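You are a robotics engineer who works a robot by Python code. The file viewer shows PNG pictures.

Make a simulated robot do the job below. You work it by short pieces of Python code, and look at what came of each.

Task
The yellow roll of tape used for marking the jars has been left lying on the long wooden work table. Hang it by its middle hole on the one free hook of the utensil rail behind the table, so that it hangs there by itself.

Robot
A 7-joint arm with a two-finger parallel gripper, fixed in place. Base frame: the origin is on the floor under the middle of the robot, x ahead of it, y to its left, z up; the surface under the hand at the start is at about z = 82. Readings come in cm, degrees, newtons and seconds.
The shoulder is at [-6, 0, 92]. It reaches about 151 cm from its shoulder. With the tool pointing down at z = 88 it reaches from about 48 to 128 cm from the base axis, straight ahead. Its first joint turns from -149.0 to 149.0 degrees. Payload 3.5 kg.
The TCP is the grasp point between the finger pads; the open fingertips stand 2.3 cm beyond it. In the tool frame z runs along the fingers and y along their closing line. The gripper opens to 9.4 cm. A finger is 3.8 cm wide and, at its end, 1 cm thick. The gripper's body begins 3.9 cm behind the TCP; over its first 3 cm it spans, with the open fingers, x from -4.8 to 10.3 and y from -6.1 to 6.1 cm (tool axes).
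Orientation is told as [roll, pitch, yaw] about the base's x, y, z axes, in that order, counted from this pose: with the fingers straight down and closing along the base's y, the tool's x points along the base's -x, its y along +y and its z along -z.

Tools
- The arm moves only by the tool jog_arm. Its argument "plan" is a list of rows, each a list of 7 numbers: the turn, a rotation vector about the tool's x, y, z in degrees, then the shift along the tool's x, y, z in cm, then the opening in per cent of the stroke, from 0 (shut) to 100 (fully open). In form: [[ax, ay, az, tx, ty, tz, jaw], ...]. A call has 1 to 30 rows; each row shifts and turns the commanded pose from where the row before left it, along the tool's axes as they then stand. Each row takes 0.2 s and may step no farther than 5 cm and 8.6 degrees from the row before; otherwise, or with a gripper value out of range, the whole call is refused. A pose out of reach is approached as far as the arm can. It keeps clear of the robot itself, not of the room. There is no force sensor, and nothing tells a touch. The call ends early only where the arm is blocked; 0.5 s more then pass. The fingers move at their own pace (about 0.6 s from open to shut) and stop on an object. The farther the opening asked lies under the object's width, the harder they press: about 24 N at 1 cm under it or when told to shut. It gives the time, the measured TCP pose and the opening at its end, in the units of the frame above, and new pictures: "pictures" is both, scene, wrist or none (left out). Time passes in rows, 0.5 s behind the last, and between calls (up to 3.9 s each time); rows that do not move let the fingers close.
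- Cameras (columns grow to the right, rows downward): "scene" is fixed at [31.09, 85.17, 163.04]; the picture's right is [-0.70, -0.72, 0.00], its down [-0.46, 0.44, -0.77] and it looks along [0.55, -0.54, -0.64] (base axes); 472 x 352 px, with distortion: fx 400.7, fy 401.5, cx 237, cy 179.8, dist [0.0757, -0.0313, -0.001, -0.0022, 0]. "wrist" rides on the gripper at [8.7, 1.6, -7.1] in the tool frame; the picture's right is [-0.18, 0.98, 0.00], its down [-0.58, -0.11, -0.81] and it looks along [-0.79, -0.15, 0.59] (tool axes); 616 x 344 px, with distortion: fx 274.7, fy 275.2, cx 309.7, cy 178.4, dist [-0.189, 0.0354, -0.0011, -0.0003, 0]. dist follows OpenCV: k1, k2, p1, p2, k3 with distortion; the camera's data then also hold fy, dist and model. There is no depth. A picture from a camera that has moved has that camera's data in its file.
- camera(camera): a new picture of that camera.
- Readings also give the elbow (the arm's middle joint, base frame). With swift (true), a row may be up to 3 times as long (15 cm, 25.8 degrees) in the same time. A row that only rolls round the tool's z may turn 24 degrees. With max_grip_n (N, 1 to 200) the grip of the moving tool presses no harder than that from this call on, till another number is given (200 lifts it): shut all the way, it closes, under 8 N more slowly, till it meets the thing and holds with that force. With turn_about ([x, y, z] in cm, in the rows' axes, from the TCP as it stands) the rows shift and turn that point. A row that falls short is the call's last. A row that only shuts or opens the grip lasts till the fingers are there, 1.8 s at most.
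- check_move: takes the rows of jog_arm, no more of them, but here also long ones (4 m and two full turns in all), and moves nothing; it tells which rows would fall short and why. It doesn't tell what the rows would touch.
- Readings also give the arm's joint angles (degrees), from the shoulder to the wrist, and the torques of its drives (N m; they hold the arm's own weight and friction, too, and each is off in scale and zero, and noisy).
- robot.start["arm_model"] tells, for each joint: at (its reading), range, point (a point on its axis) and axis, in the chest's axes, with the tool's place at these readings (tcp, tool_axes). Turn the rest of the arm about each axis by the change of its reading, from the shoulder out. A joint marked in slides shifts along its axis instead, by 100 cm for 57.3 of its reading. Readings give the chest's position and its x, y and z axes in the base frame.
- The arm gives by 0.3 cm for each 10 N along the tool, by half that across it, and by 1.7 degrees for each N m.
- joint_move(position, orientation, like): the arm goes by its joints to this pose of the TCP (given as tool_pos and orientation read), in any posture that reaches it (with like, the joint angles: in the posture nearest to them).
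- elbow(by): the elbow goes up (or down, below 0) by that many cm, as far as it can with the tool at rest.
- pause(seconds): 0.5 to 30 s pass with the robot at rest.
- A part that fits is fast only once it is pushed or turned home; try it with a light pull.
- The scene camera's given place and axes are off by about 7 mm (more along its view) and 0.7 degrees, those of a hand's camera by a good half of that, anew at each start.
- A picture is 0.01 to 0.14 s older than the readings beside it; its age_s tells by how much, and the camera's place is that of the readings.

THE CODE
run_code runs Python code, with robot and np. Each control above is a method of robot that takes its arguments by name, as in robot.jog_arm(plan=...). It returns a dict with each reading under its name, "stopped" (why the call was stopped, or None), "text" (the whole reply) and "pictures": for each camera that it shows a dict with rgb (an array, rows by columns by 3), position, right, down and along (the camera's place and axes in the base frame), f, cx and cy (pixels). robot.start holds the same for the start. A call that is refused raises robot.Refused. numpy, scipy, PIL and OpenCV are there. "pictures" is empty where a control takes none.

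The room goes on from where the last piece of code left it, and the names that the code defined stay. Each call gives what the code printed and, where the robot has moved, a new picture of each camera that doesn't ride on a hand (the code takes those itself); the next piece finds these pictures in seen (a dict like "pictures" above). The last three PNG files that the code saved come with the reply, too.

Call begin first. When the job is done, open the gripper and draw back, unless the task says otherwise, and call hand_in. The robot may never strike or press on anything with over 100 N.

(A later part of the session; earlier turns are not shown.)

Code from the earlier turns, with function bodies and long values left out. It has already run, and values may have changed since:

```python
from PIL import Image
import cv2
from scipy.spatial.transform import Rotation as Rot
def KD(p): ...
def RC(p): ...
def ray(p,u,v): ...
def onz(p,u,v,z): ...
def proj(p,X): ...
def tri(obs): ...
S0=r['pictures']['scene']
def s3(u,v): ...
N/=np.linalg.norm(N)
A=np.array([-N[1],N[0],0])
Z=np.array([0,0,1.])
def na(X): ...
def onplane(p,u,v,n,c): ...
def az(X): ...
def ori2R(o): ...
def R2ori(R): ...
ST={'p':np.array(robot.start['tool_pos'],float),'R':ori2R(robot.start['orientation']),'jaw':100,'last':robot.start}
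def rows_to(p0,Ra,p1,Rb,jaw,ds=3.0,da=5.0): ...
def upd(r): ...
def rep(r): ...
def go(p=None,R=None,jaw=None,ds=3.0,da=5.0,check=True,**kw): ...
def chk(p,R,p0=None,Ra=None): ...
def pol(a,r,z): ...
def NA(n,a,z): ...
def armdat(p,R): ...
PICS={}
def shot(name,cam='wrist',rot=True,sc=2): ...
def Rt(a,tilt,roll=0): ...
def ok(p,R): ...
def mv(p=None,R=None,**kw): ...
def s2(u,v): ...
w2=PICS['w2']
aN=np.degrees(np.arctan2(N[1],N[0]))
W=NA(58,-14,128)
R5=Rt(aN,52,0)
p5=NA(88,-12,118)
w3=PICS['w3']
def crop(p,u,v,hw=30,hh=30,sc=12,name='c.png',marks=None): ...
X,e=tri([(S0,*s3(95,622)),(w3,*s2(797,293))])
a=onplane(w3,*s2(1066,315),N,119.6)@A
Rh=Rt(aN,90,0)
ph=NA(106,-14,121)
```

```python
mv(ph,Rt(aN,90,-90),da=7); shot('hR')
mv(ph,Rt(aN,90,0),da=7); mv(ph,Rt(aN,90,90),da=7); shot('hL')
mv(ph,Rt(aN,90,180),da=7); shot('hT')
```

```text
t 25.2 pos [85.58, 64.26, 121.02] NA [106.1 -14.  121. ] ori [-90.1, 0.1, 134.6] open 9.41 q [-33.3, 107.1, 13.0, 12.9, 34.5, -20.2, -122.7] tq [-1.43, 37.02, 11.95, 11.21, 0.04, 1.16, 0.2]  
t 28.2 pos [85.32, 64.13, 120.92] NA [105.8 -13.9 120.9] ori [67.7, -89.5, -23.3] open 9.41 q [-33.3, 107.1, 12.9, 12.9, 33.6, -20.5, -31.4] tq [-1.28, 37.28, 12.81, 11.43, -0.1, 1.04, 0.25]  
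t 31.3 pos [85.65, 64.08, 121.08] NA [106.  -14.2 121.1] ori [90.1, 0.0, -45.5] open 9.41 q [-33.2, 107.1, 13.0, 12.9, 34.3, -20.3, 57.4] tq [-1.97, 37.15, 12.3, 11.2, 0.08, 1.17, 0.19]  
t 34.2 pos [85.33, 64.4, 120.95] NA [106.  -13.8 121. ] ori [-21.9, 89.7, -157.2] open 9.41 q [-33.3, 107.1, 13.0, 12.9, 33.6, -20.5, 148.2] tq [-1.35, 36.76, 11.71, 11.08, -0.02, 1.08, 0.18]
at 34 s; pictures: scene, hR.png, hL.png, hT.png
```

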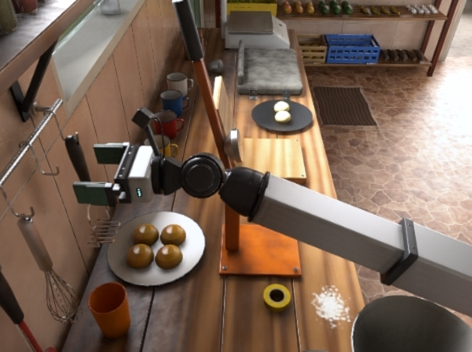

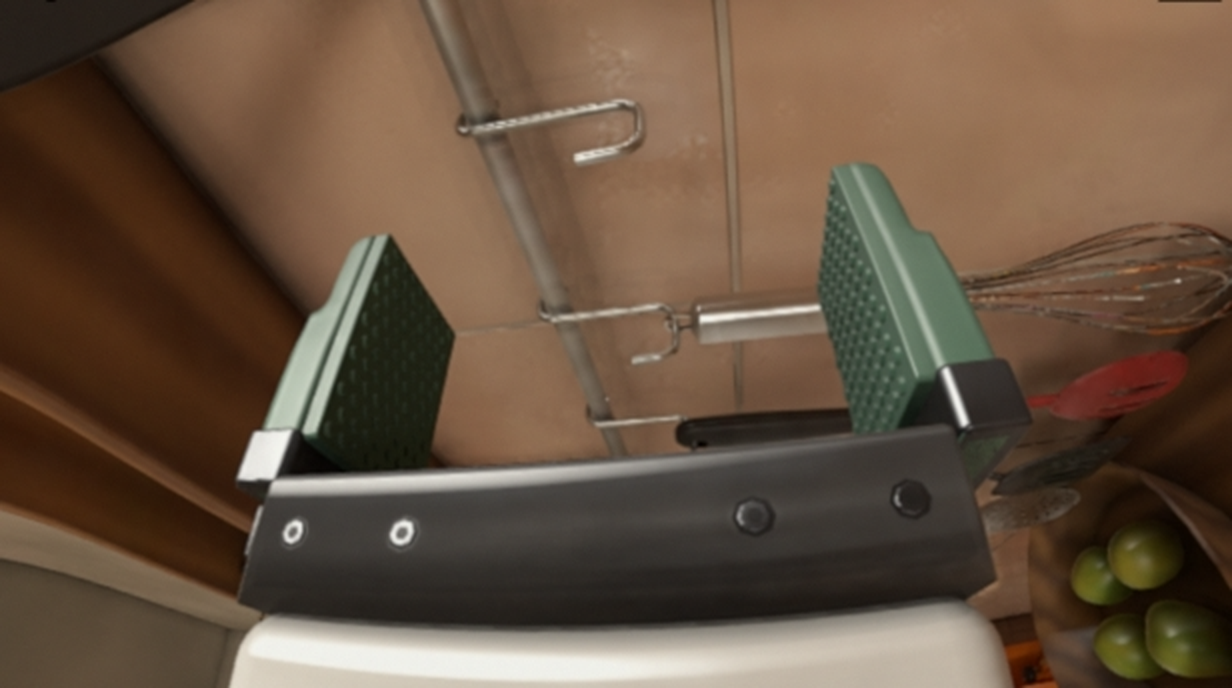

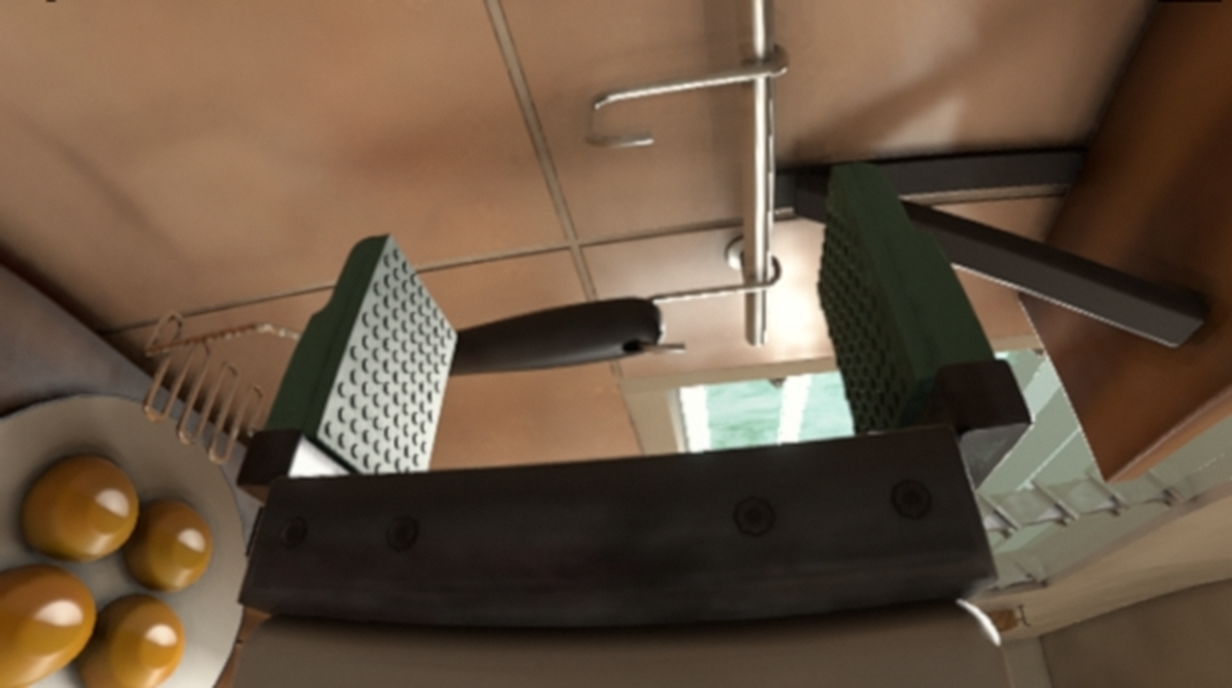

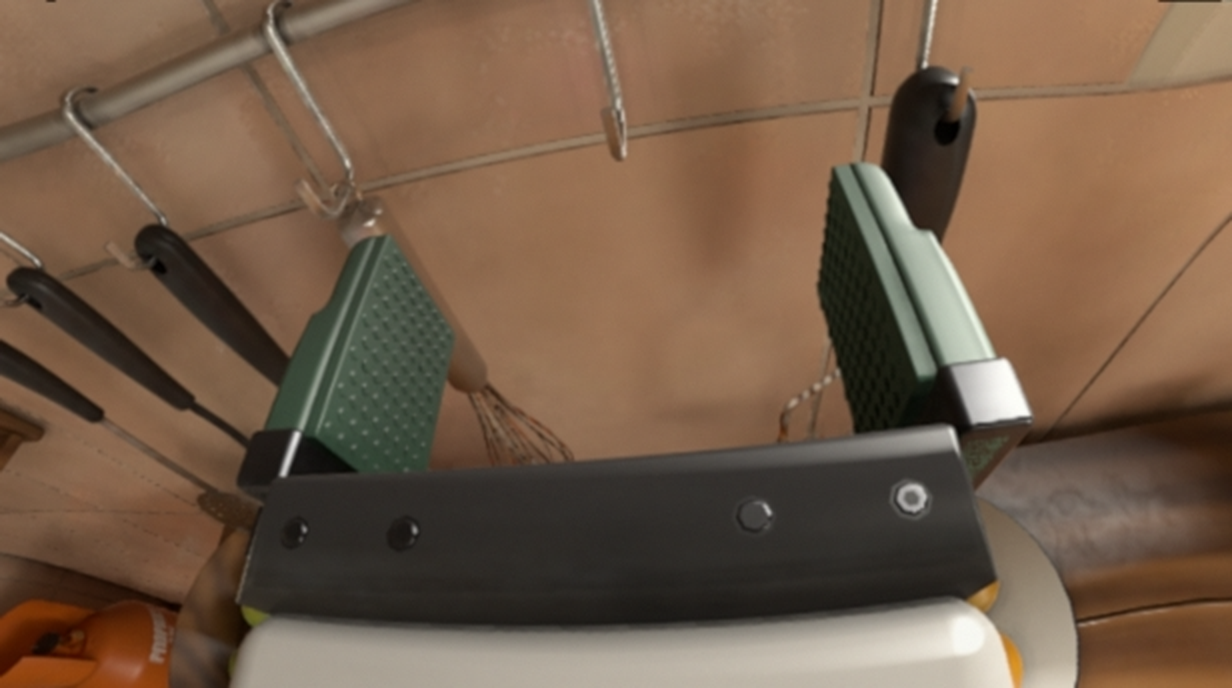

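```python
h0,hR,hL,hT=[PICS[k] for k in ('h0','hR','hL','hT')]
a=crop(hR,280,62,60,30,10,None); b=crop(hL,345,50,60,30,10,None)
Image.fromarray(np.vstack([a,b])).save('c1.png')
a=crop(h0,312,80,30,50,10,None); b=crop(hT,305,50,30,50,10,None)
Image.fromarray(np.hstack([a,b])).save('c2.png')
```

```text
at 34 s; pictures: c1.png, c2.png
```

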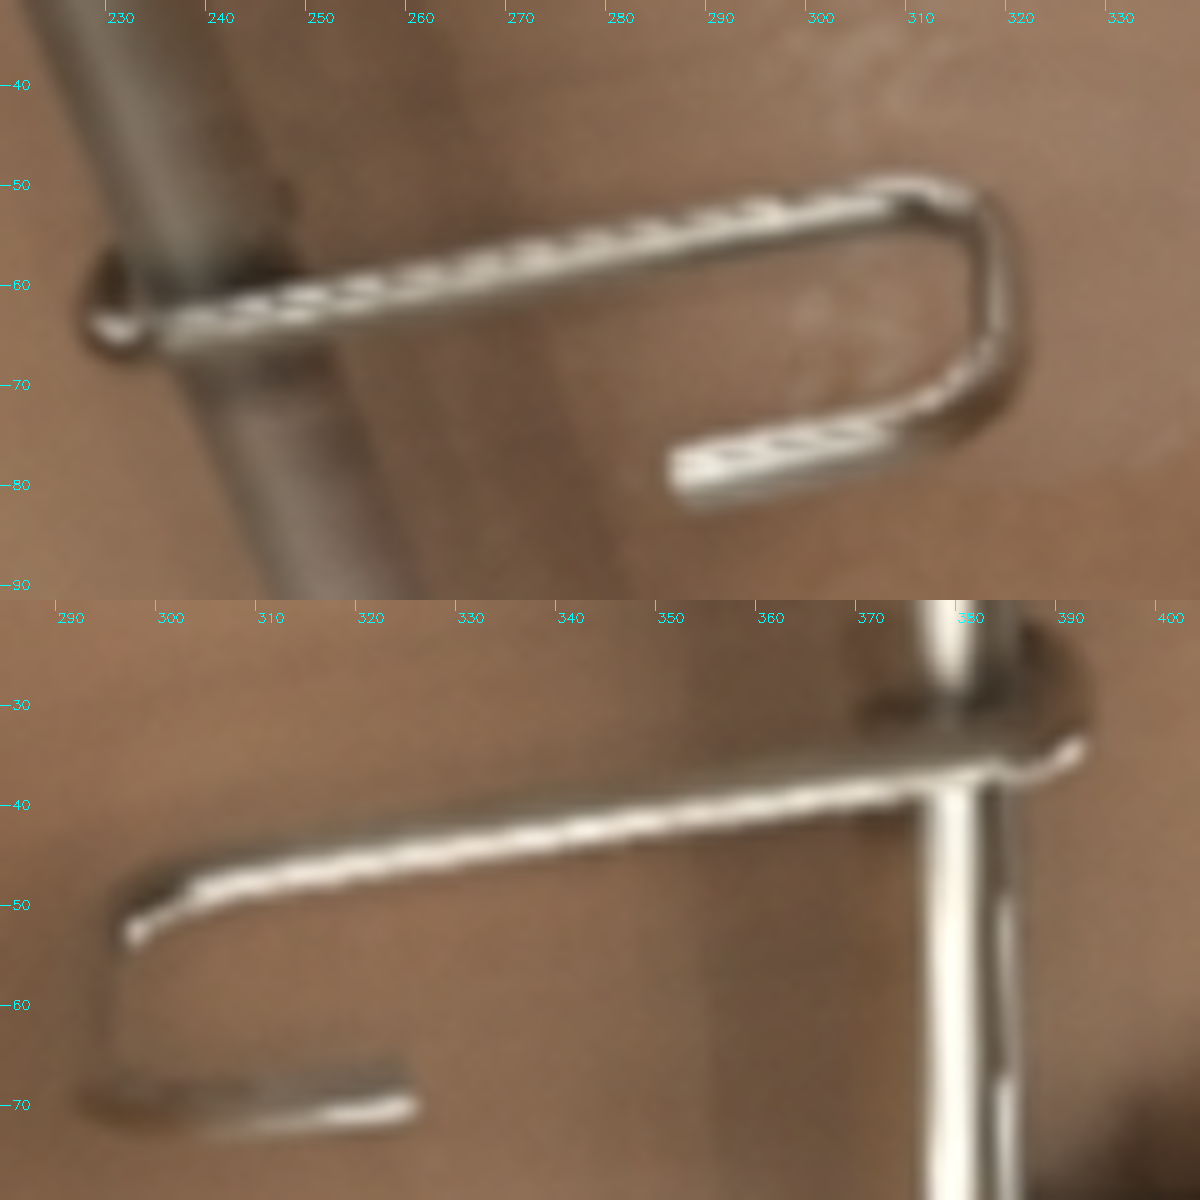

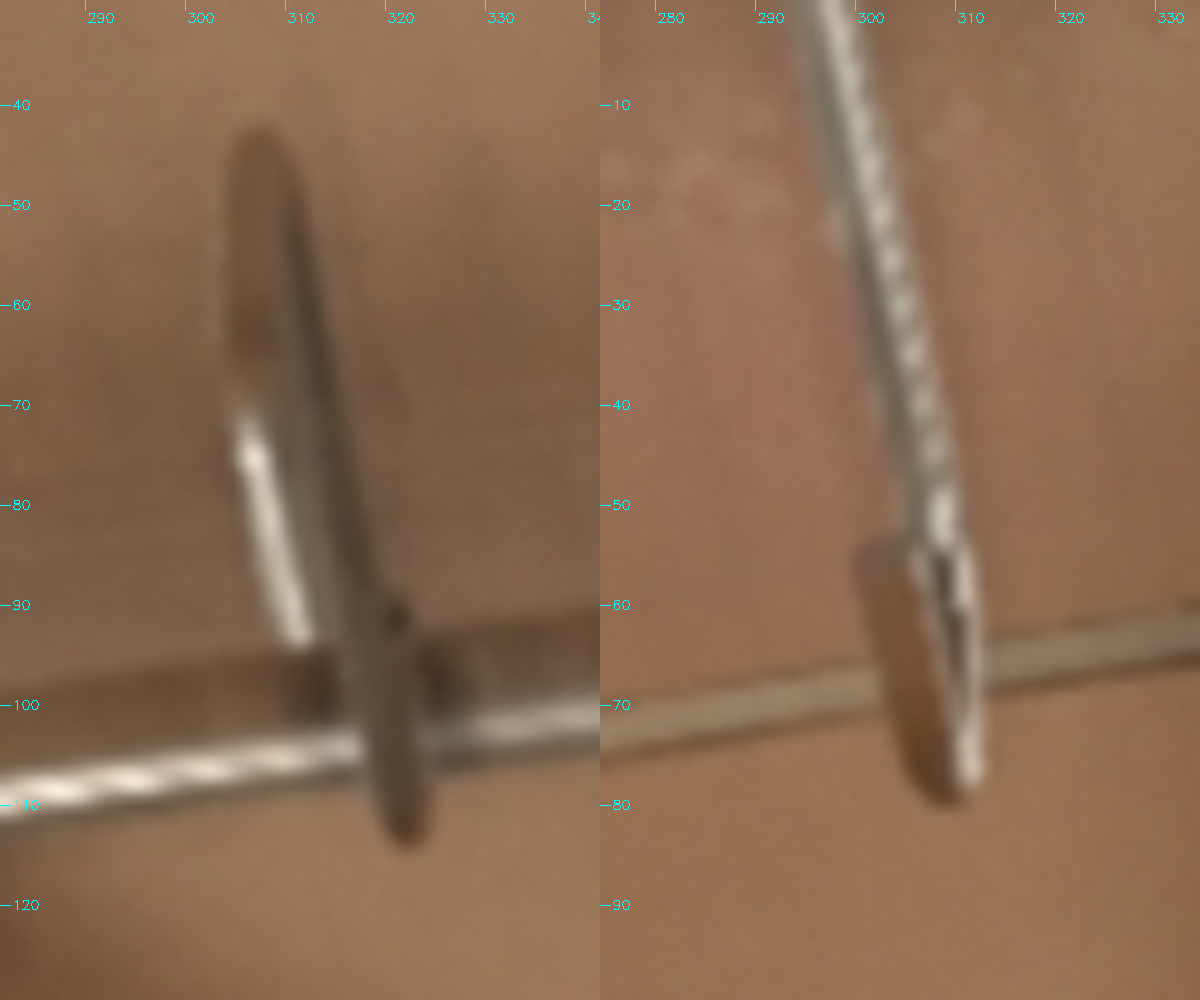

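```python
from scipy.optimize import least_squares
PICS['S0']=S0
OBS={
 'tip':[('hR',286.7,79.7),('hL',326,68.5),('h0',312.7,94),('hT',303,55),('w3',320.7,155.5),('S0',57.0,165.8)],
 'wtip':[('hR',*s2(632,361)),('hT',*s2(303,184)),('h0',*s2(962,152)),('w3',*s2(797,293)),('S0',*s3(95,622))],
 'mtip':[('hL',*s2(685,348)),('hT',*s2(967,70)),('w3',*s2(500,329)),('S0',*s3(231,398))],
 'railend':[('hL',*s2(756,343)),('h0',*s2(314,256)),('w3',*s2(467,374)),('w2',*s2(183,514)),('S0',*s3(182,303))],
 'tile':[('hL',*s2(575,244)),('hT',*s2(866,103)),('h0',*s2(341,10)),('w3',*s2(522,247))],
 'tape':[('S0',*s3(831,886)),('w1',*s2(762,231))],
 'screw':[('S0',*s3(887,808)),('w1',*s2(752,124))],
}
def corr(p,x,scene=False):
    q=dict(p); R=RC(p); c=x[6:12] if scene else x[0:6]
    R2=R@Rot.from_rotvec(np.radians(c[3:])).as_matrix()
    q['position']=np.array(p['position'])+R@c[:3]; q['right'],q['down'],q['along']=R2.T
    return q
def BA(OBS):
    names=list(OBS); X0=[tri([(PICS[k],u,v) for k,u,v in OBS[n]])[0] for n in names]
    views=sorted({k for n in names for k,_,_ in OBS[n] if k!='S0'})
    def res(x):
        out=[x[0:3]/0.3,x[3:6]/0.35,x[6:9]/0.6,x[9:12]/0.6]
        vv=x[12+3*len(names):].reshape(-1,6)
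        out.append((vv/np.array([.06,.06,.06,.12,.12,.12])).ravel())
        C={k:corr(corr(PICS[k],x),vv[i]) for i,k in enumerate(views)}; C['S0']=corr(S0,x,True)
        for i,n in enumerate(names):
            for k,u,v in OBS[n]: out.append((proj(C[k],x[12+3*i:15+3*i])[0]-[u,v])/0.6)
        return np.concatenate(out)
    s=least_squares(res,np.r_[np.zeros(12),np.concatenate(X0),np.zeros(6*len(views))],loss='soft_l1')
    cov=np.linalg.inv(s.jac.T@s.jac); sd=np.sqrt(np.diag(cov))
    print('hand',s.x[:6].round(2),sd[:6].round(2),'scene',s.x[6:12].round(2),'cost',s.cost)
    P={n:s.x[12+3*i:15+3*i] for i,n in enumerate(names)}
    for i,n in enumerate(names):
        X=P[n]; print(n,np.round([X@N,X@A,X[2]],2),sd[12+3*i:15+3*i].round(2),[(k,(proj(corr(PICS[k],s.x,k=='S0'),X)[0]-[u,v]).round(1).tolist()) for k,u,v in OBS[n]])
    return s.x[:12],P
XC,P=BA(OBS)
def C(k): return corr(PICS[k],XC,k.startswith('S'))
def na2(X): X=np.array(X); return np.round([X@N,X@A,X[2]],2)
at=P['tip']@A
for k,pts in [('hR',[(286.7,79.7),(307.5,75.5),(316.5,71.5),(319.7,65),(319.5,61.5),(318.5,55.5),(314,52),(307.5,52),(270,58.3),(235.5,64.3)]),('hL',[(326,68.5),(304,70),(295,68),(293.5,60.5),(297.5,51),(307.5,47),(345,41),(380.5,36.5)])]:
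    for u,v in pts: print(k,na2(onplane(C(k),u,v,A,at)))
d=P['wtip']-P['mtip']; print('rail dir',np.degrees(np.arctan2(d[1],d[0]))-90,aN)
```

```text
hand [ 0.25 -0.01 -0.02  0.09 -0.37 -0.17] [0.07 0.17 0.15 0.22 0.2  0.19] scene [ 0.16 -0.33  0.02  0.2  -0.01 -0.43] cost 15.0020138768144
tip [112.78 -13.8  122.32] [0.15 0.15 0.05] [('hR', [0.4, 1.1]), ('hL', [-1.0, 0.4]), ('h0', [0.0, -0.5]), ('hT', [0.6, -0.7]), ('w3', [1.6, 0.4]), ('S0', [-0.2, -0.6])]
wtip [112.66  -3.82 122.25] [0.13 0.19 0.07] [('hR', [1.1, 0.9]), ('hT', [-1.4, -0.8]), ('h0', [-1.8, -0.5]), ('w3', [0.5, 0.1]), ('S0', [0.3, 0.1])]
mtip [113.01 -23.91 122.24] [0.23 0.13 0.08] [('hL', [-0.9, 0.4]), ('hT', [1.2, -0.9]), ('w3', [0.9, -0.1]), ('S0', [-0.3, 0.1])]
railend [116.78 -29.01 125.83] [0.26 0.13 0.1 ] [('hL', [-0.4, -0.4]), ('h0', [0.5, 0.7]), ('w3', [-0.1, -2.1]), ('w2', [-0.6, -0.6]), ('S0', [0.0, 0.2])]
tile [120.29 -23.75 117.09] [0.25 0.13 0.09] [('hL', [-0.9, 0.5]), ('hT', [0.4, -0.8]), ('h0', [0.7, 0.5]), ('w3', [-0.5, -0.2])]
tape [ 73.67 -16.37  84.05] [0.17 0.39 0.43] [('S0', [0.2, 0.1]), ('w1', [-0.3, 0.1])]
screw [ 68.77 -24.29  83.65] [0.15 0.35 0.53] [('S0', [-0.1, -0.1]), ('w1', [-0.0, 0.0])]
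hR [112.9  -13.8  122.35]
hR [112.99 -13.8  121.11]
hR [113.26 -13.8  120.58]
hR [113.93 -13.8  120.38]
hR [114.35 -13.8  120.38]
hR [115.11 -13.8  120.43]
hR [115.66 -13.8  120.72]
hR [115.81 -13.8  121.15]
hR [115.87 -13.8  123.71]
hR [116.03 -13.8  126.24]
hL [112.81 -13.8  122.38]
hL [113.02 -13.8  121.12]
hL [113.41 -13.8  120.58]
hL [114.32 -13.8  120.45]
hL [115.44 -13.8  120.65]
hL [115.75 -13.8  121.3 ]
hL [115.75 -13.8  123.7 ]
hL [115.73 -13.8  125.94]
rail dir 45.44038608703872 44.43273359014207
at 34 s; pictures: none, as the robot has not moved
```

```python
mv(NA(100,-14,121),Rt(aN,90,180))
mv(NA(100,-14,121),Rt(aN,90,90),da=7)
mv(NA(88,-14,118),Rt(aN,80,90))
Rg=Rt(aN,0,90); pg=NA(74,-14,100); print(armdat(pg,Rg))
mv(pg,Rg)
shot('t1')
```

```text
t 35.3 pos [81.19, 59.88, 121.01] NA [ 99.9 -14.1 121. ] ori [158.3, 89.8, 22.3] open 9.41 q [-32.6, 108.1, 11.3, 11.3, 33.4, -21.1, 148.5] tq [-1.39, 34.59, 12.97, 11.7, 0.06, 1.11, 0.17]  
t 38.2 pos [81.17, 60.1, 121.03] NA [100.  -13.9 121. ] ori [90.0, -0.4, -45.6] open 9.41 q [-32.6, 108.1, 11.4, 11.3, 34.3, -21.4, 57.3] tq [-1.42, 34.93, 13.0, 11.91, 0.12, 1.16, 0.2]  
t 39.7 pos [72.84, 51.46, 117.88] NA [ 88.  -14.2 117.9] ori [79.8, 0.0, -45.5] open 9.41 q [-30.6, 110.6, 8.3, 8.2, 25.2, -33.5, 66.2] tq [-2.33, 30.43, 14.35, 12.57, -0.03, 1.12, 0.25]  
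{'W': array([ 74. , -14. , 117.2]), 'az': (np.float64(31.3), np.float64(80.4)), 'L': np.float64(84.2), 'el': np.float64(17.4), 'q6': np.float64(107.4)}
t 43.3 pos [62.57, 42.14, 100.12] NA [ 74.2 -13.7 100.1] ori [0.3, 0.5, -45.2] open 9.41 q [-31.3, 107.5, 8.7, 8.6, 0.5, -107.4, 76.8] tq [-1.75, 30.91, 11.8, 10.93, -0.18, 0.09, 0.21]  
  ERR 0.36 0.69
at 43 s; pictures: scene, t1.png
```

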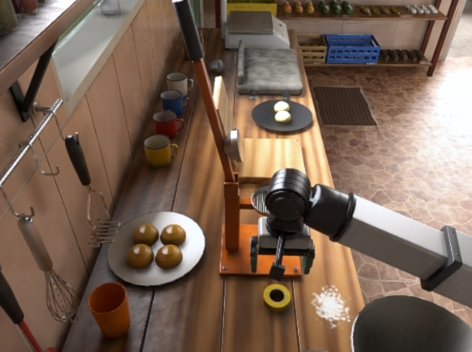

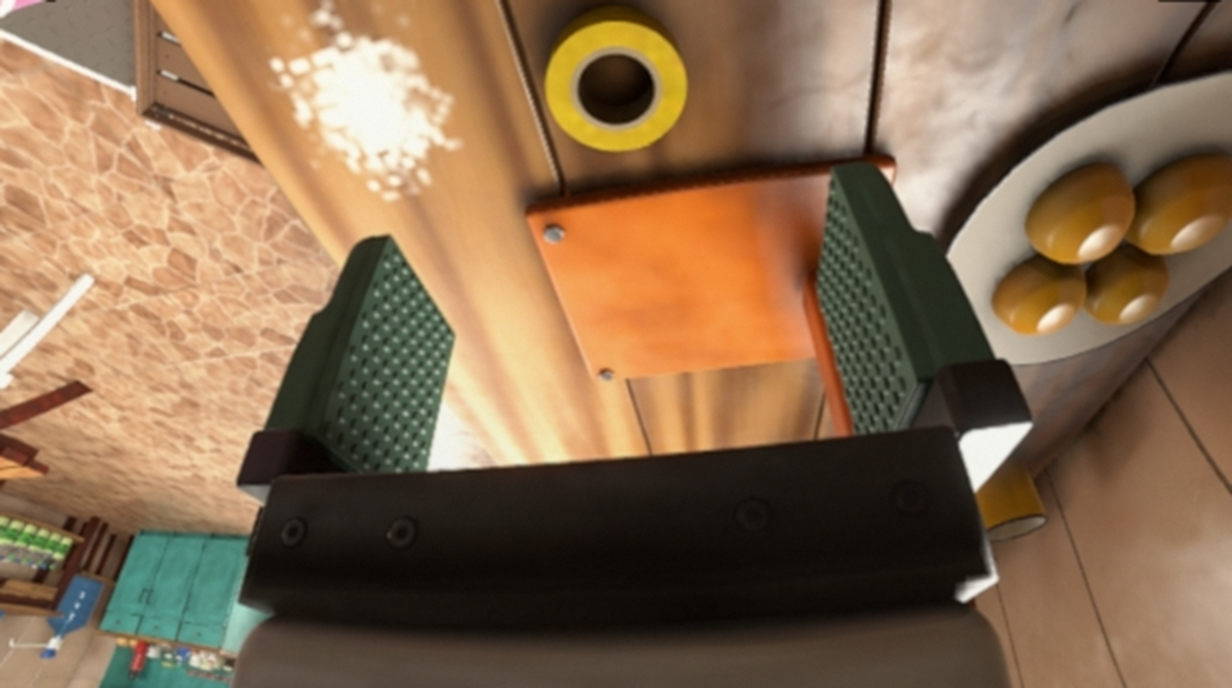

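```python
mv(NA(73.8,-12,89.5),Rg,ds=2); shot('t2')
mv(NA(73.8,-16,89.5),Rg,ds=2); shot('t3')
a=crop(PICS['t1'],308,45,60,45,8,'c1.png')
```

```text
t 44.9 pos [61.09, 42.93, 89.57] NA [ 73.7 -12.1  89.6] ori [0.1, -0.2, -45.7] open 9.41 q [-32.5, 100.5, 7.8, 7.7, 0.0, -100.4, 78.3] tq [-1.07, 30.57, 7.3, 7.69, -0.16, 0.16, 0.2]  
t 45.7 pos [63.9, 40.26, 89.43] NA [ 73.8 -16.   89.4] ori [0.0, 0.2, -45.7] open 9.41 q [-29.8, 100.3, 8.0, 8.0, 0.1, -100.3, 75.5] tq [-2.34, 30.93, 6.89, 7.61, -0.27, 0.09, 0.2]  
c1.png origin 248 0 scale 8
at 46 s; pictures: scene, t2.png, t3.png, c1.png
```

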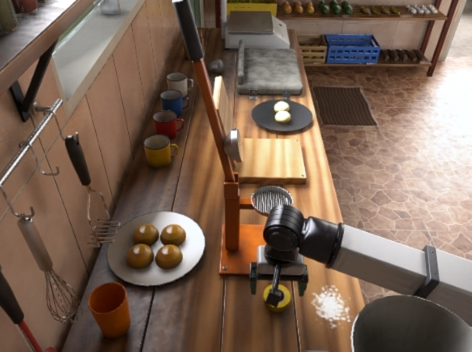

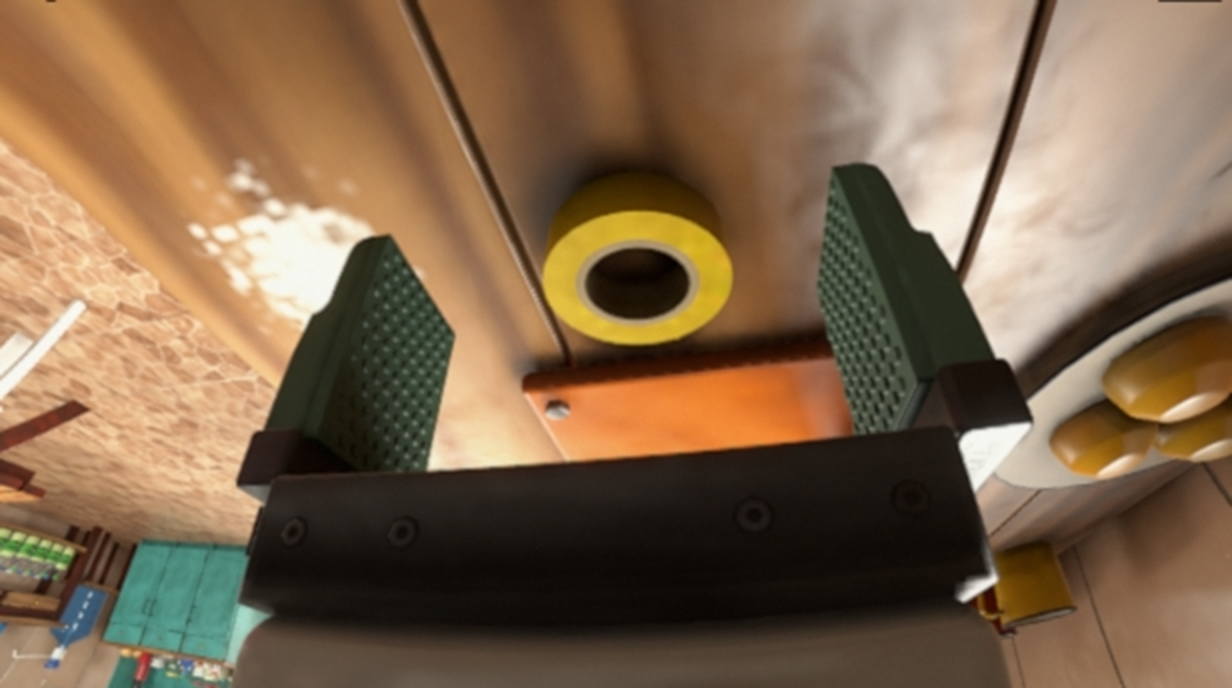

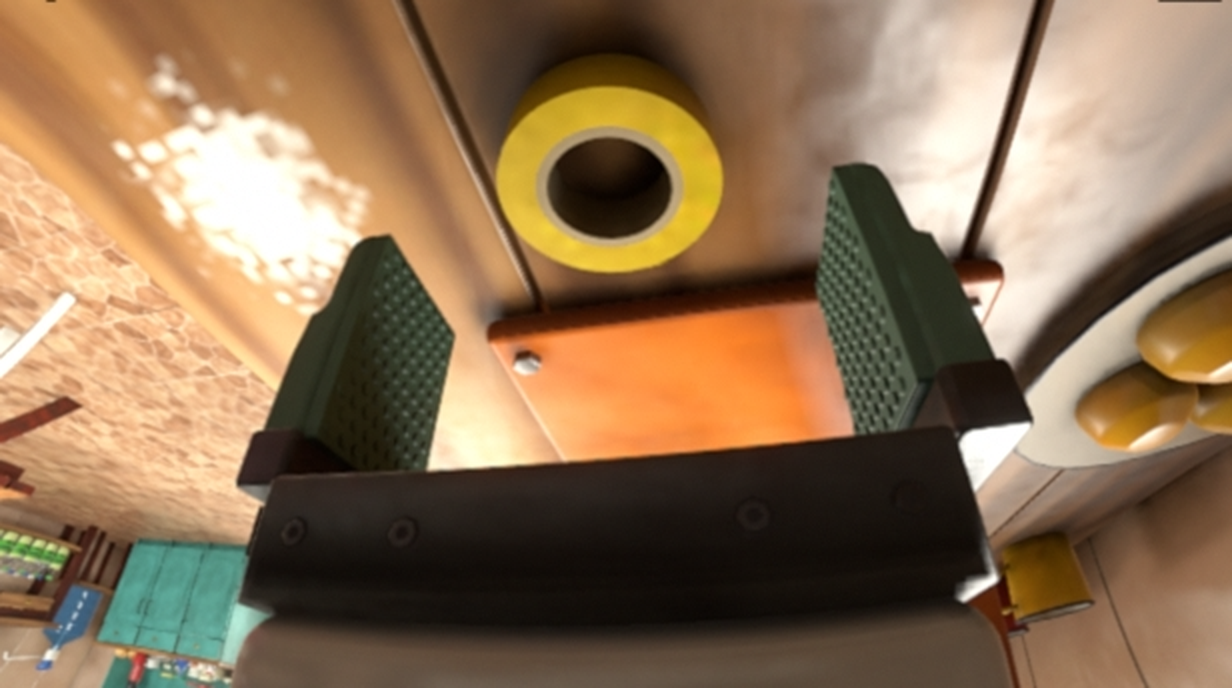

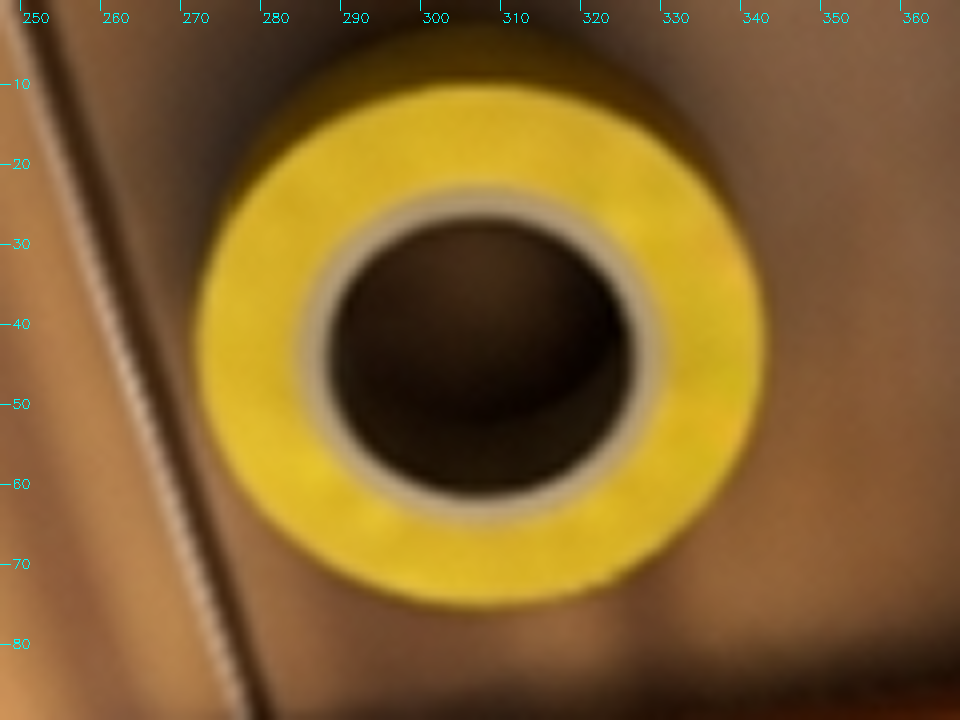

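```python
from scipy.ndimage import map_coordinates
def edges(p,c,rmax=80,n=72):
    g=p['rgb'].astype(float); L=(g[...,0]+g[...,1])/2
    inn=[];out=[]
    for th in np.linspace(0,2*np.pi,n,endpoint=False):
        rr=np.arange(0,rmax,.1); u=c[0]+rr*np.cos(th); v=c[1]+rr*np.sin(th)
        l=map_coordinates(L,[v,u],order=1,mode='nearest'); y=map_coordinates(g[...,1]-g[...,2],[v,u],order=1,mode='nearest')
        i=np.argmax(l>100); inn.append((u[i],v[i]))
        j=np.argmax(y>120); k=j+30+np.argmax(y[j+30:]<95); out.append((u[k],v[k]))
    return np.array(inn),np.array(out)
E={k:edges(PICS[k],c) for k,c in [('t1',(307,44)),('t2',(319,141)),('t3',(305,94))]}
def circ(pts):
    M=np.c_[2*pts[:,:2],np.ones(len(pts))]; s=np.linalg.lstsq(M,(pts[:,:2]**2).sum(1),rcond=None)[0]
    r=np.sqrt(s[2]+s[:2]@s[:2]); return np.r_[s[:2],pts[0,2]],r,np.std(np.linalg.norm(pts[:,:2]-s[:2],axis=1))
for z in (83.5,84,84.5):
    for k in E:
        o=[]
        for e in E[k]:
            c,rr,sd=circ(np.array([onz(C(k),u,v,z) for u,v in e])); o+= [na2(c),round(rr,2),round(sd,3)]
        print(z,k,*o)
OBS['screw']+=[('t1',*s2(554,234)),('t2',*s2(557,410)),('t3',*s2(527,364))]
XC2,P2=BA(OBS)
```

```text
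83.5 t1 [ 73.52 -16.51  83.5 ] 1.74 0.006 [ 73.51 -16.51  83.5 ] 3.17 0.013
83.5 t2 [ 73.6  -16.96  83.5 ] 1.78 0.008 [ 73.61 -16.94  83.5 ] 3.22 0.01
83.5 t3 [ 73.54 -16.8   83.5 ] 1.78 0.007 [ 73.55 -16.81  83.5 ] 3.23 0.011
84 t1 [ 73.57 -16.27  84.  ] 1.71 0.006 [ 73.56 -16.27  84.  ] 3.1 0.013
84 t2 [ 73.68 -16.45  84.  ] 1.72 0.008 [ 73.69 -16.43  84.  ] 3.1 0.01
84 t3 [ 73.63 -16.43  84.  ] 1.72 0.007 [ 73.64 -16.44  84.  ] 3.11 0.01
84.5 t1 [ 73.62 -16.03  84.5 ] 1.67 0.006 [ 73.61 -16.03  84.5 ] 3.04 0.012
84.5 t2 [ 73.76 -15.93  84.5 ] 1.65 0.008 [ 73.76 -15.91  84.5 ] 2.98 0.009
84.5 t3 [ 73.71 -16.07  84.5 ] 1.65 0.006 [ 73.72 -16.08  84.5 ] 2.99 0.01
hand [ 0.23  0.02 -0.03  0.06 -0.26 -0.16] [0.07 0.16 0.14 0.2  0.18 0.19] scene [ 0.17 -0.37 -0.05  0.18  0.04 -0.48] cost 16.08365477788041
tip [112.73 -13.79 122.32] [0.14 0.14 0.05] [('hR', [0.2, 1.2]), ('hL', [-1.1, 0.3]), ('h0', [-0.0, -0.4]), ('hT', [0.4, -0.7]), ('w3', [1.3, 0.1]), ('S0', [-0.2, -0.6])]
wtip [112.61  -3.81 122.25] [0.12 0.18 0.07] [('hR', [0.9, 1.0]), ('hT', [-1.9, -0.8]), ('h0', [-1.8, -0.5]), ('w3', [0.2, -0.2]), ('S0', [0.3, 0.1])]
mtip [112.95 -23.88 122.26] [0.22 0.12 0.07] [('hL', [-0.9, 0.3]), ('hT', [0.8, -0.9]), ('w3', [0.6, -0.2]), ('S0', [-0.3, 0.0])]
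railend [116.7  -28.96 125.85] [0.25 0.13 0.1 ] [('hL', [-0.5, -0.5]), ('h0', [0.5, 0.9]), ('w3', [-0.3, -2.2]), ('w2', [-0.7, -0.7]), ('S0', [0.0, 0.2])]
tile [120.21 -23.73 117.12] [0.24 0.13 0.09] [('hL', [-1.1, 0.4]), ('hT', [0.1, -0.9]), ('h0', [0.5, 0.6]), ('w3', [-0.9, -0.3])]
tape [ 73.56 -16.31  84.11] [0.12 0.18 0.24] [('S0', [0.2, 0.1]), ('w1', [0.1, 0.1])]
screw [ 68.64 -24.22  83.73] [0.08 0.11 0.17] [('S0', [-0.1, -0.0]), ('w1', [0.6, -0.0]), ('t1', [0.7, 0.5]), ('t2', [-0.2, 0.3]), ('t3', [0.0, -0.6])]
at 46 s; pictures: none, as the robot has not moved
```

```python
cT=NA(73.63,-16.3,84.15)
th=np.linspace(0,2*np.pi,60)
ring=lambda c,r,e1=N,e2=A: c+r*(np.outer(np.cos(th),e1)+np.outer(np.sin(th),e2))
ims=[]
for k,c in (('t2',(319,130)),('t3',(305,80))):
    m=np.vstack([proj(C(k),ring(cT,3.07)),proj(C(k),ring(cT,1.7)),proj(C(k),ring(cT-1.9*Z,3.07)),proj(C(k),ring(cT-1.9*Z,1.7))])
    p=dict(PICS[k]); p['rgb']=(255*(p['rgb']/255.)**0.6).astype(np.uint8)
    ims.append(crop(p,*c,65,65,5,None,m))
Image.fromarray(np.hstack(ims)).save('c1.png')
mv(NA(73.65,-16.3,87.2),Rg,ds=1.5); shot('t4')
```

```text
t 46.5 pos [64.06, 39.9, 87.02] NA [ 73.7 -16.4  87. ] ori [0.0, 0.1, -45.7] open 9.41 q [-29.6, 98.8, 7.9, 7.9, 0.0, -98.7, 75.3] tq [-1.68, 31.17, 5.48, 6.6, -0.22, 0.1, 0.22]
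at 47 s; pictures: scene, c1.png, t4.png
```

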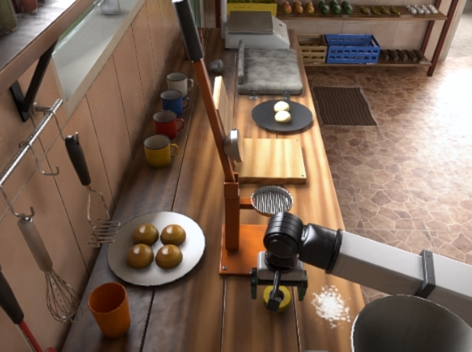

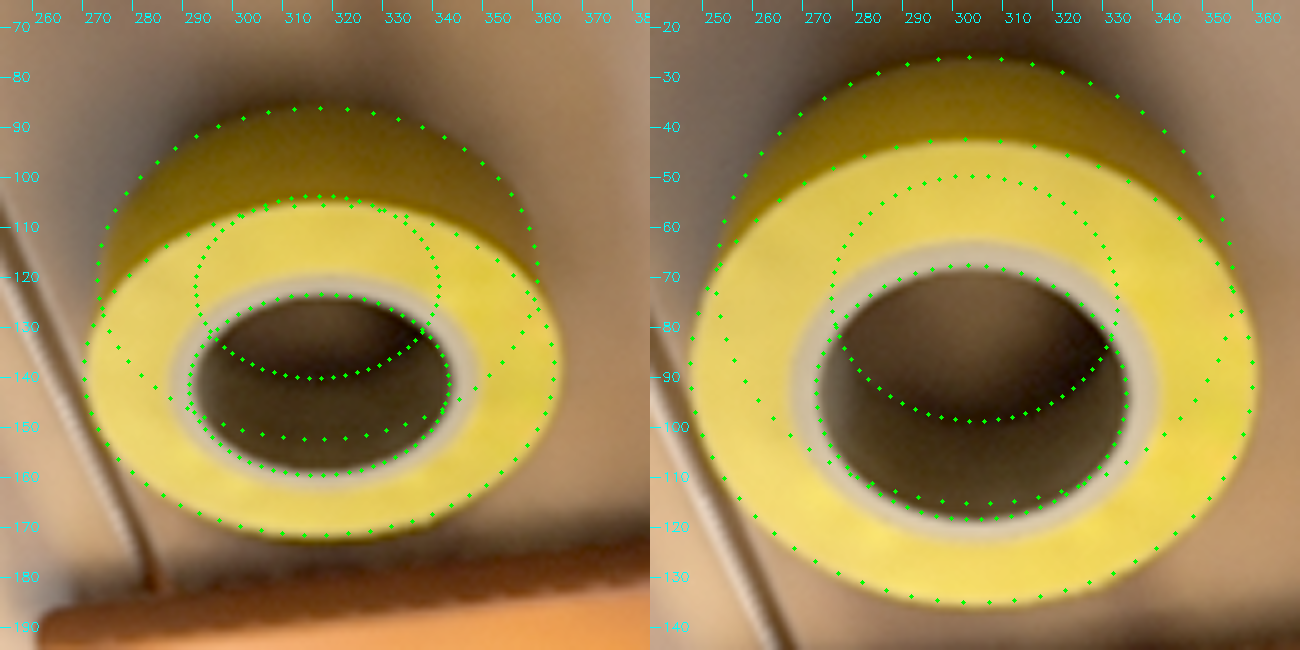

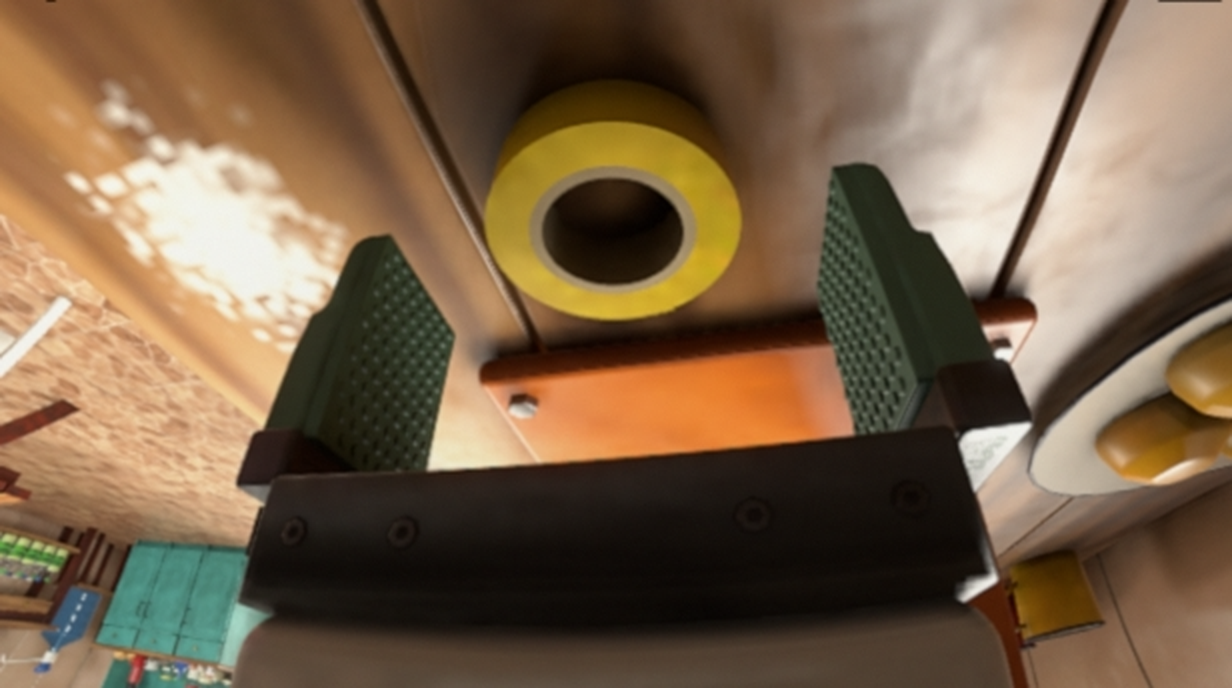

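```python
mv(NA(73.65,-16.3,84.95),Rg,ds=0.8)
def grip(j,n=1,**kw):
    ST['jaw']=j; r=robot.jog_arm(plan=[[0,0,0,0,0,0,j]]*n,**kw); upd(r); rep(r); return r
grip(75)
shot('t5')
grip(0,3,max_grip_n=18)
shot('t6')
```

```text
t 47.6 pos [63.87, 39.87, 85.07] NA [ 73.5 -16.2  85.1] ori [0.0, -0.6, -45.2] open 9.41 q [-29.7, 97.4, 7.8, 7.7, -0.5, -97.2, 74.9] tq [-1.02, 31.06, 4.51, 5.9, -0.1, 0.07, 0.25]  
t 48.1 pos [63.84, 39.85, 85.12] NA [ 73.5 -16.2  85.1] ori [0.0, -0.5, -45.3] open 7.08 q [-29.7, 97.4, 7.8, 7.7, -0.5, -97.3, 75.0] tq [-1.69, 30.72, 5.18, 6.4, -0.21, 0.17, 0.22]  
t 49.5 pos [63.86, 39.86, 85.11] NA [ 73.5 -16.2  85.1] ori [-0.1, -0.3, -45.4] open 6.03 q [-29.7, 97.4, 7.8, 7.7, -0.4, -97.3, 75.0] tq [-1.46, 30.92, 5.13, 6.53, -0.17, 0.15, 0.2]
at 50 s; pictures: scene, t5.png, t6.png
```

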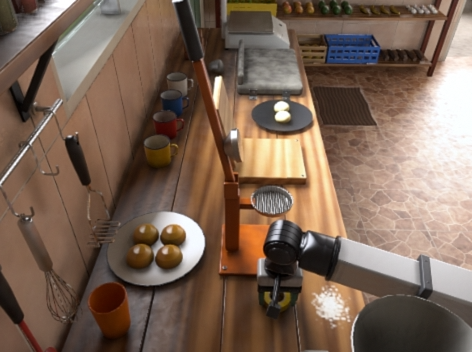

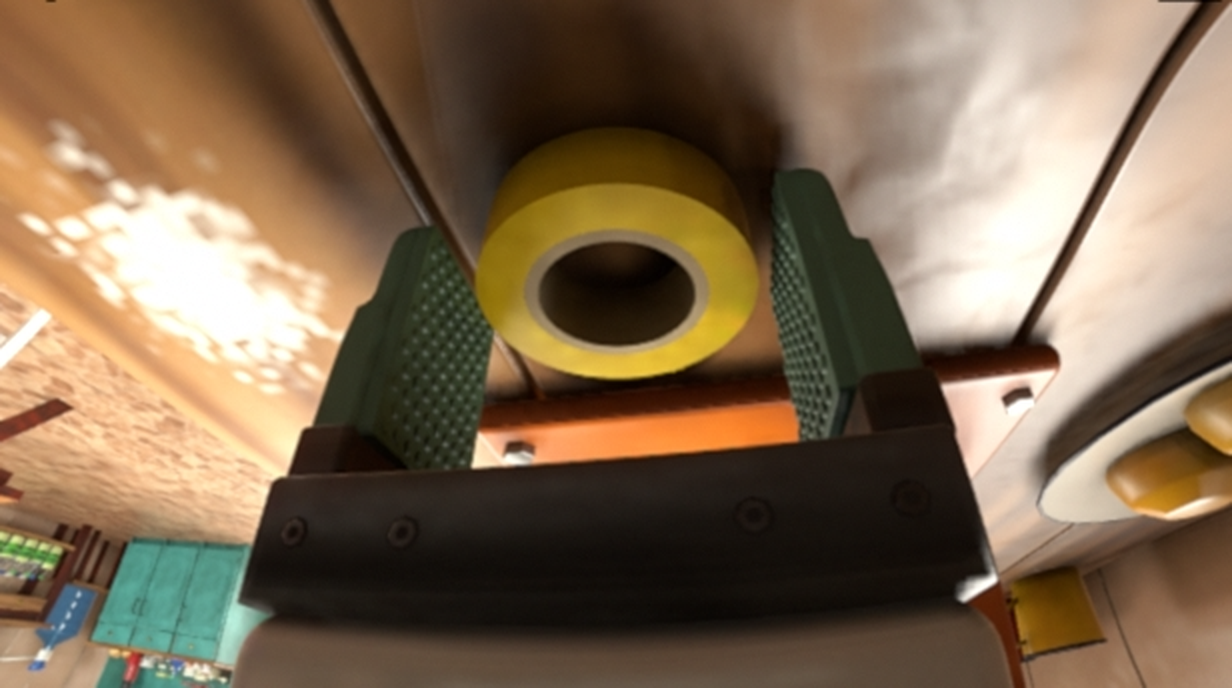

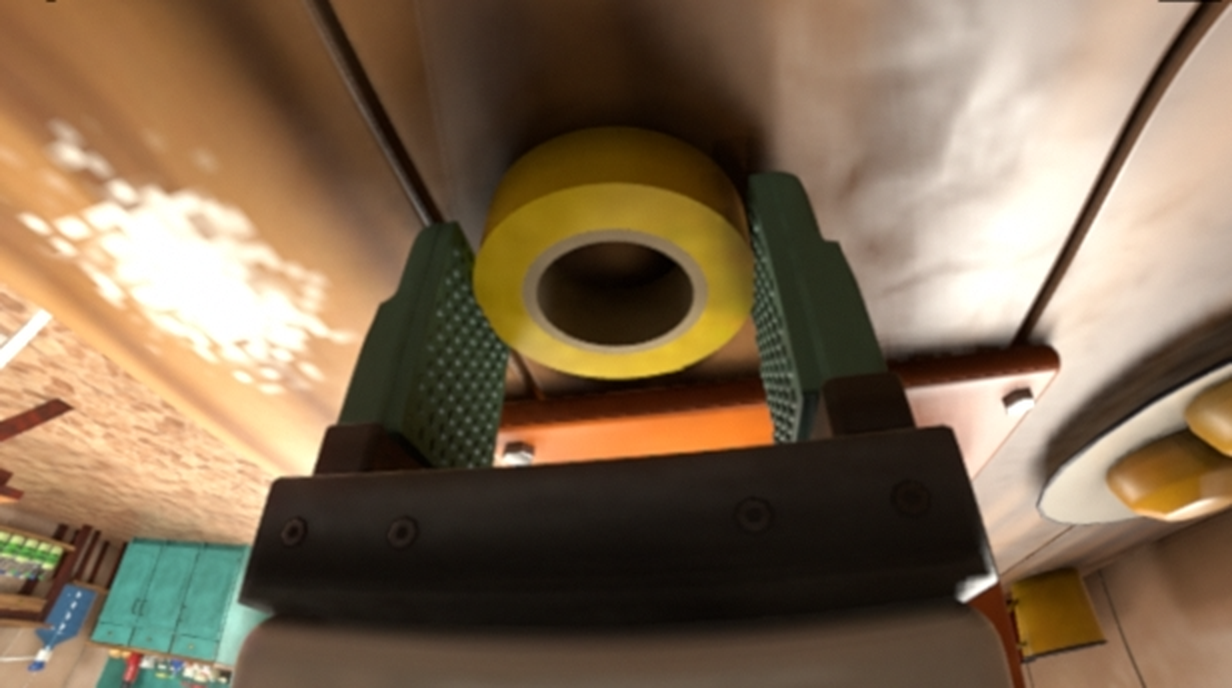

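```python
mv(NA(73.6,-16,89),Rg,ds=1)
mv(NA(74,-13.5,100),Rg,ds=2); shot('g1')
def toolcam(k):
    p=C(k); q=dict(p); R=PICS[k]['tR']; t=PICS[k]['tp']
    q['position']=R.T@(p['position']-t)
    for a in ('right','down','along'): q[a]=R.T@p[a]
    return q
def hole_edge(p,c,n=72):
    g=p['rgb'].astype(float); yb=(g[...,1]-g[...,2])/(g.sum(2)+20)
    pts=[]
    for t in np.linspace(0,2*np.pi,n,endpoint=False):
        rr=np.arange(0,90,.1); u=c[0]+rr*np.cos(t); v=c[1]+rr*np.sin(t)*0.66
        y=map_coordinates(yb,[v,u],order=1,mode='nearest')
        m=(rr>40)&(rr<56); d=np.gradient(y); i=np.argmax(np.where(m,np.convolve(d,np.ones(9),'same'),-9)); pts.append((u[i],v[i]))
    return np.array(pts)
# radius of the core's outer edge from the table views
e=hole_edge(PICS['t6'],(308,145)); c,rcore,sd=circ(np.array([onz(C('t6'),u,v,84.15) for u,v in e])); print('core',na2(c),rcore,sd)
def inhand(k):
    q=toolcam(k); e=hole_edge(PICS[k],(308,145))
    def res(x):
        n=Rot.from_rotvec([x[3],x[4],0]).apply([0,0,1.])
        return [np.linalg.norm(onplane(q,u,v,n,n@x[:3])-x[:3])-rcore for u,v in e]
    s=least_squares(res,[0,0,.9,0,0],loss='soft_l1',f_scale=.02); print(k,s.x[:3].round(2),np.degrees(s.x[3:]).round(1),np.std(s.fun).round(3)); return s.x
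inhand('t6');inhand('g1')
```

```text
t 50.8 pos [63.77, 40.05, 88.95] NA [ 73.6 -16.   89. ] ori [-0.1, 0.0, -45.8] open 6.03 q [-29.8, 100.1, 8.0, 7.9, 0.1, -100.1, 75.7] tq [-1.24, 31.02, 6.81, 7.68, -0.17, 0.1, 0.17]  
t 52.9 pos [62.28, 42.23, 99.94] NA [ 74.  -13.4  99.9] ori [0.0, -0.3, -45.3] open 2.71 q [-31.7, 107.5, 8.7, 8.6, -0.2, -107.5, 77.0] tq [-1.31, 30.71, 12.53, 11.18, -0.28, 0.1, 0.19]  
core [ 73.62 -16.22  84.15] 2.0086648179774085 0.024596430246528224
t6 [0.11 0.13 0.88] [-0.4  1.2] 0.02
g1 [0.52 0.26 0.41] [-1.1 -3. ] 0.2
at 53 s; pictures: scene, g1.png
```

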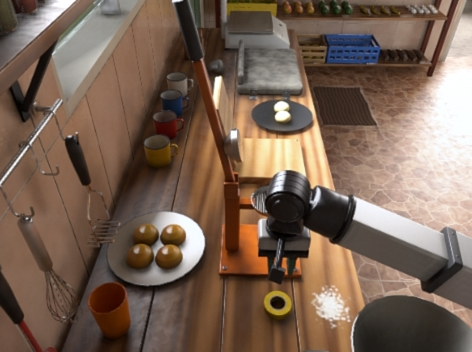

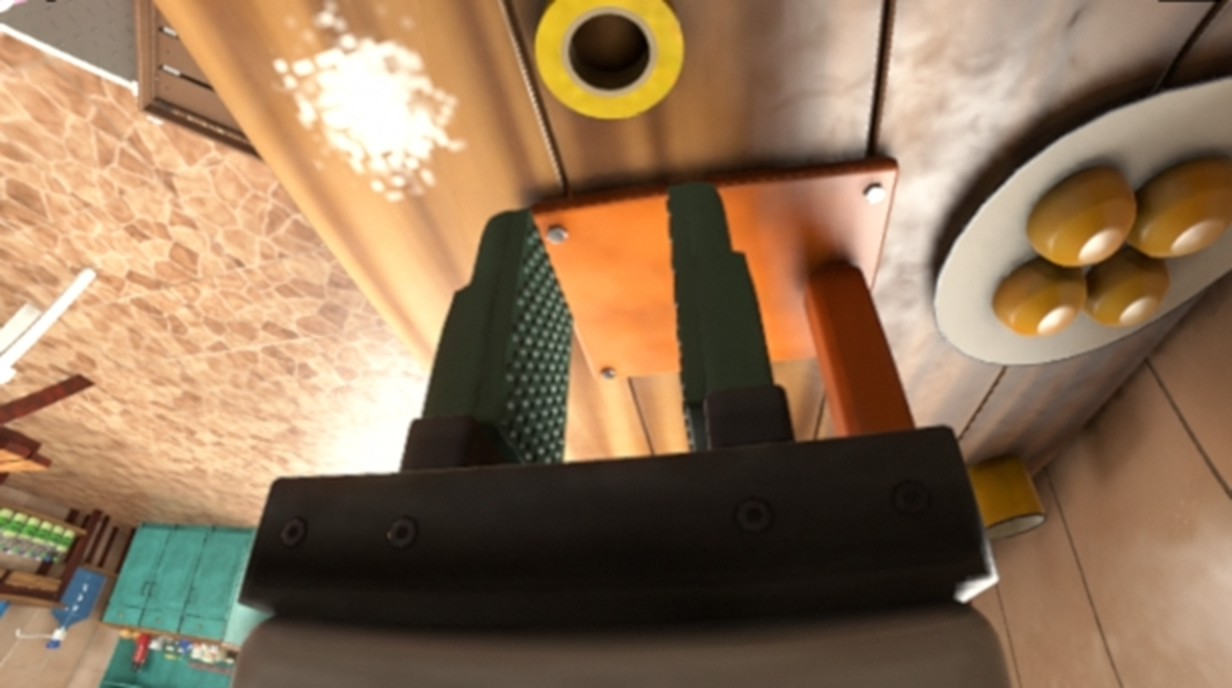

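```python
r=robot.pause(seconds=0.5); upd(r); rep(r); print(r['text'])
grip(100,3); shot('t7')
q=toolcam('t7'); ey=np.array([0,1.,0])
for n,(u,v) in [('tip near',(388,236)),('tip far',(454,335)),('far edge low',(430,468)),('near edge base',(318,438)),('near mid',(350,345))]:
    print('L',n,onplane(q,*s2(u,v),ey,-4.7).round(2))
for n,(u,v) in [('tip near',(834,167)),('tip far',(819,288)),('far edge low',(853,432)),('near edge base',(918,380))]:
    print('R',n,onplane(q,*s2(u,v),ey,4.7).round(2))
a=crop(PICS['t7'],180,175,70,70,5,None); b=crop(PICS['t7'],455,145,70,70,5,None)
Image.fromarray((255*(np.hstack([a,b])/255.)**0.5).astype(np.uint8)).save('c1.png')
a=crop(PICS['t6'],308,150,150,90,4,None)
Image.fromarray((255*(a/255.)**0.5).astype(np.uint8)).save('c2.png')
```

```text
t 54.1 pos [62.36, 42.21, 99.96] NA [ 74.1 -13.5 100. ] ori [-0.2, 0.0, -45.2] open 0.0 q [-31.6, 107.5, 8.7, 8.6, 0.0, -107.7, 76.9] tq [-1.42, 30.34, 12.16, 11.08, -0.19, 0.16, 0.17]  
time_s: 54.1
tool_pos: [62.36, 42.21, 99.96]
orientation: [-0.2, 0.0, -45.2]
opening: 0.0
joint angles: [-31.6, 107.5, 8.7, 8.6, 0.0, -107.7, 76.9]
joint torques: [-1.42, 30.34, 12.16, 11.08, -0.19, 0.16, 0.17]
elbow: [54.29, 37.25, 114.3]
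chest position: [-6.02, 0.07, 91.87]
chest axes: [[1.0, 0.0, 0.0003], [0.0, 1.0, -0.0009], [-0.0003, 0.0009, 1.0]]
t 55.5 pos [62.32, 42.17, 99.93] NA [ 74.  -13.5  99.9] ori [0.2, -0.1, -45.3] open 9.37 q [-31.6, 107.5, 8.6, 8.6, 0.0, -107.2, 76.9] tq [-1.71, 30.33, 12.42, 11.36, -0.22, 0.18, 0.21]  
L tip near [ 2.02 -4.7   1.96]
L tip far [-1.66 -4.7   1.99]
L far edge low [-1.89 -4.7  -1.86]
L near edge base [ 1.92 -4.7  -3.1 ]
L near mid [ 1.91 -4.7  -1.06]
R tip near [2.61 4.7  1.2 ]
R tip far [-0.69  4.7   1.24]
R far edge low [-1.07  4.7  -2.24]
R near edge base [ 2.6   4.7  -3.46]
at 56 s; pictures: scene, t7.png, c1.png, c2.png
```

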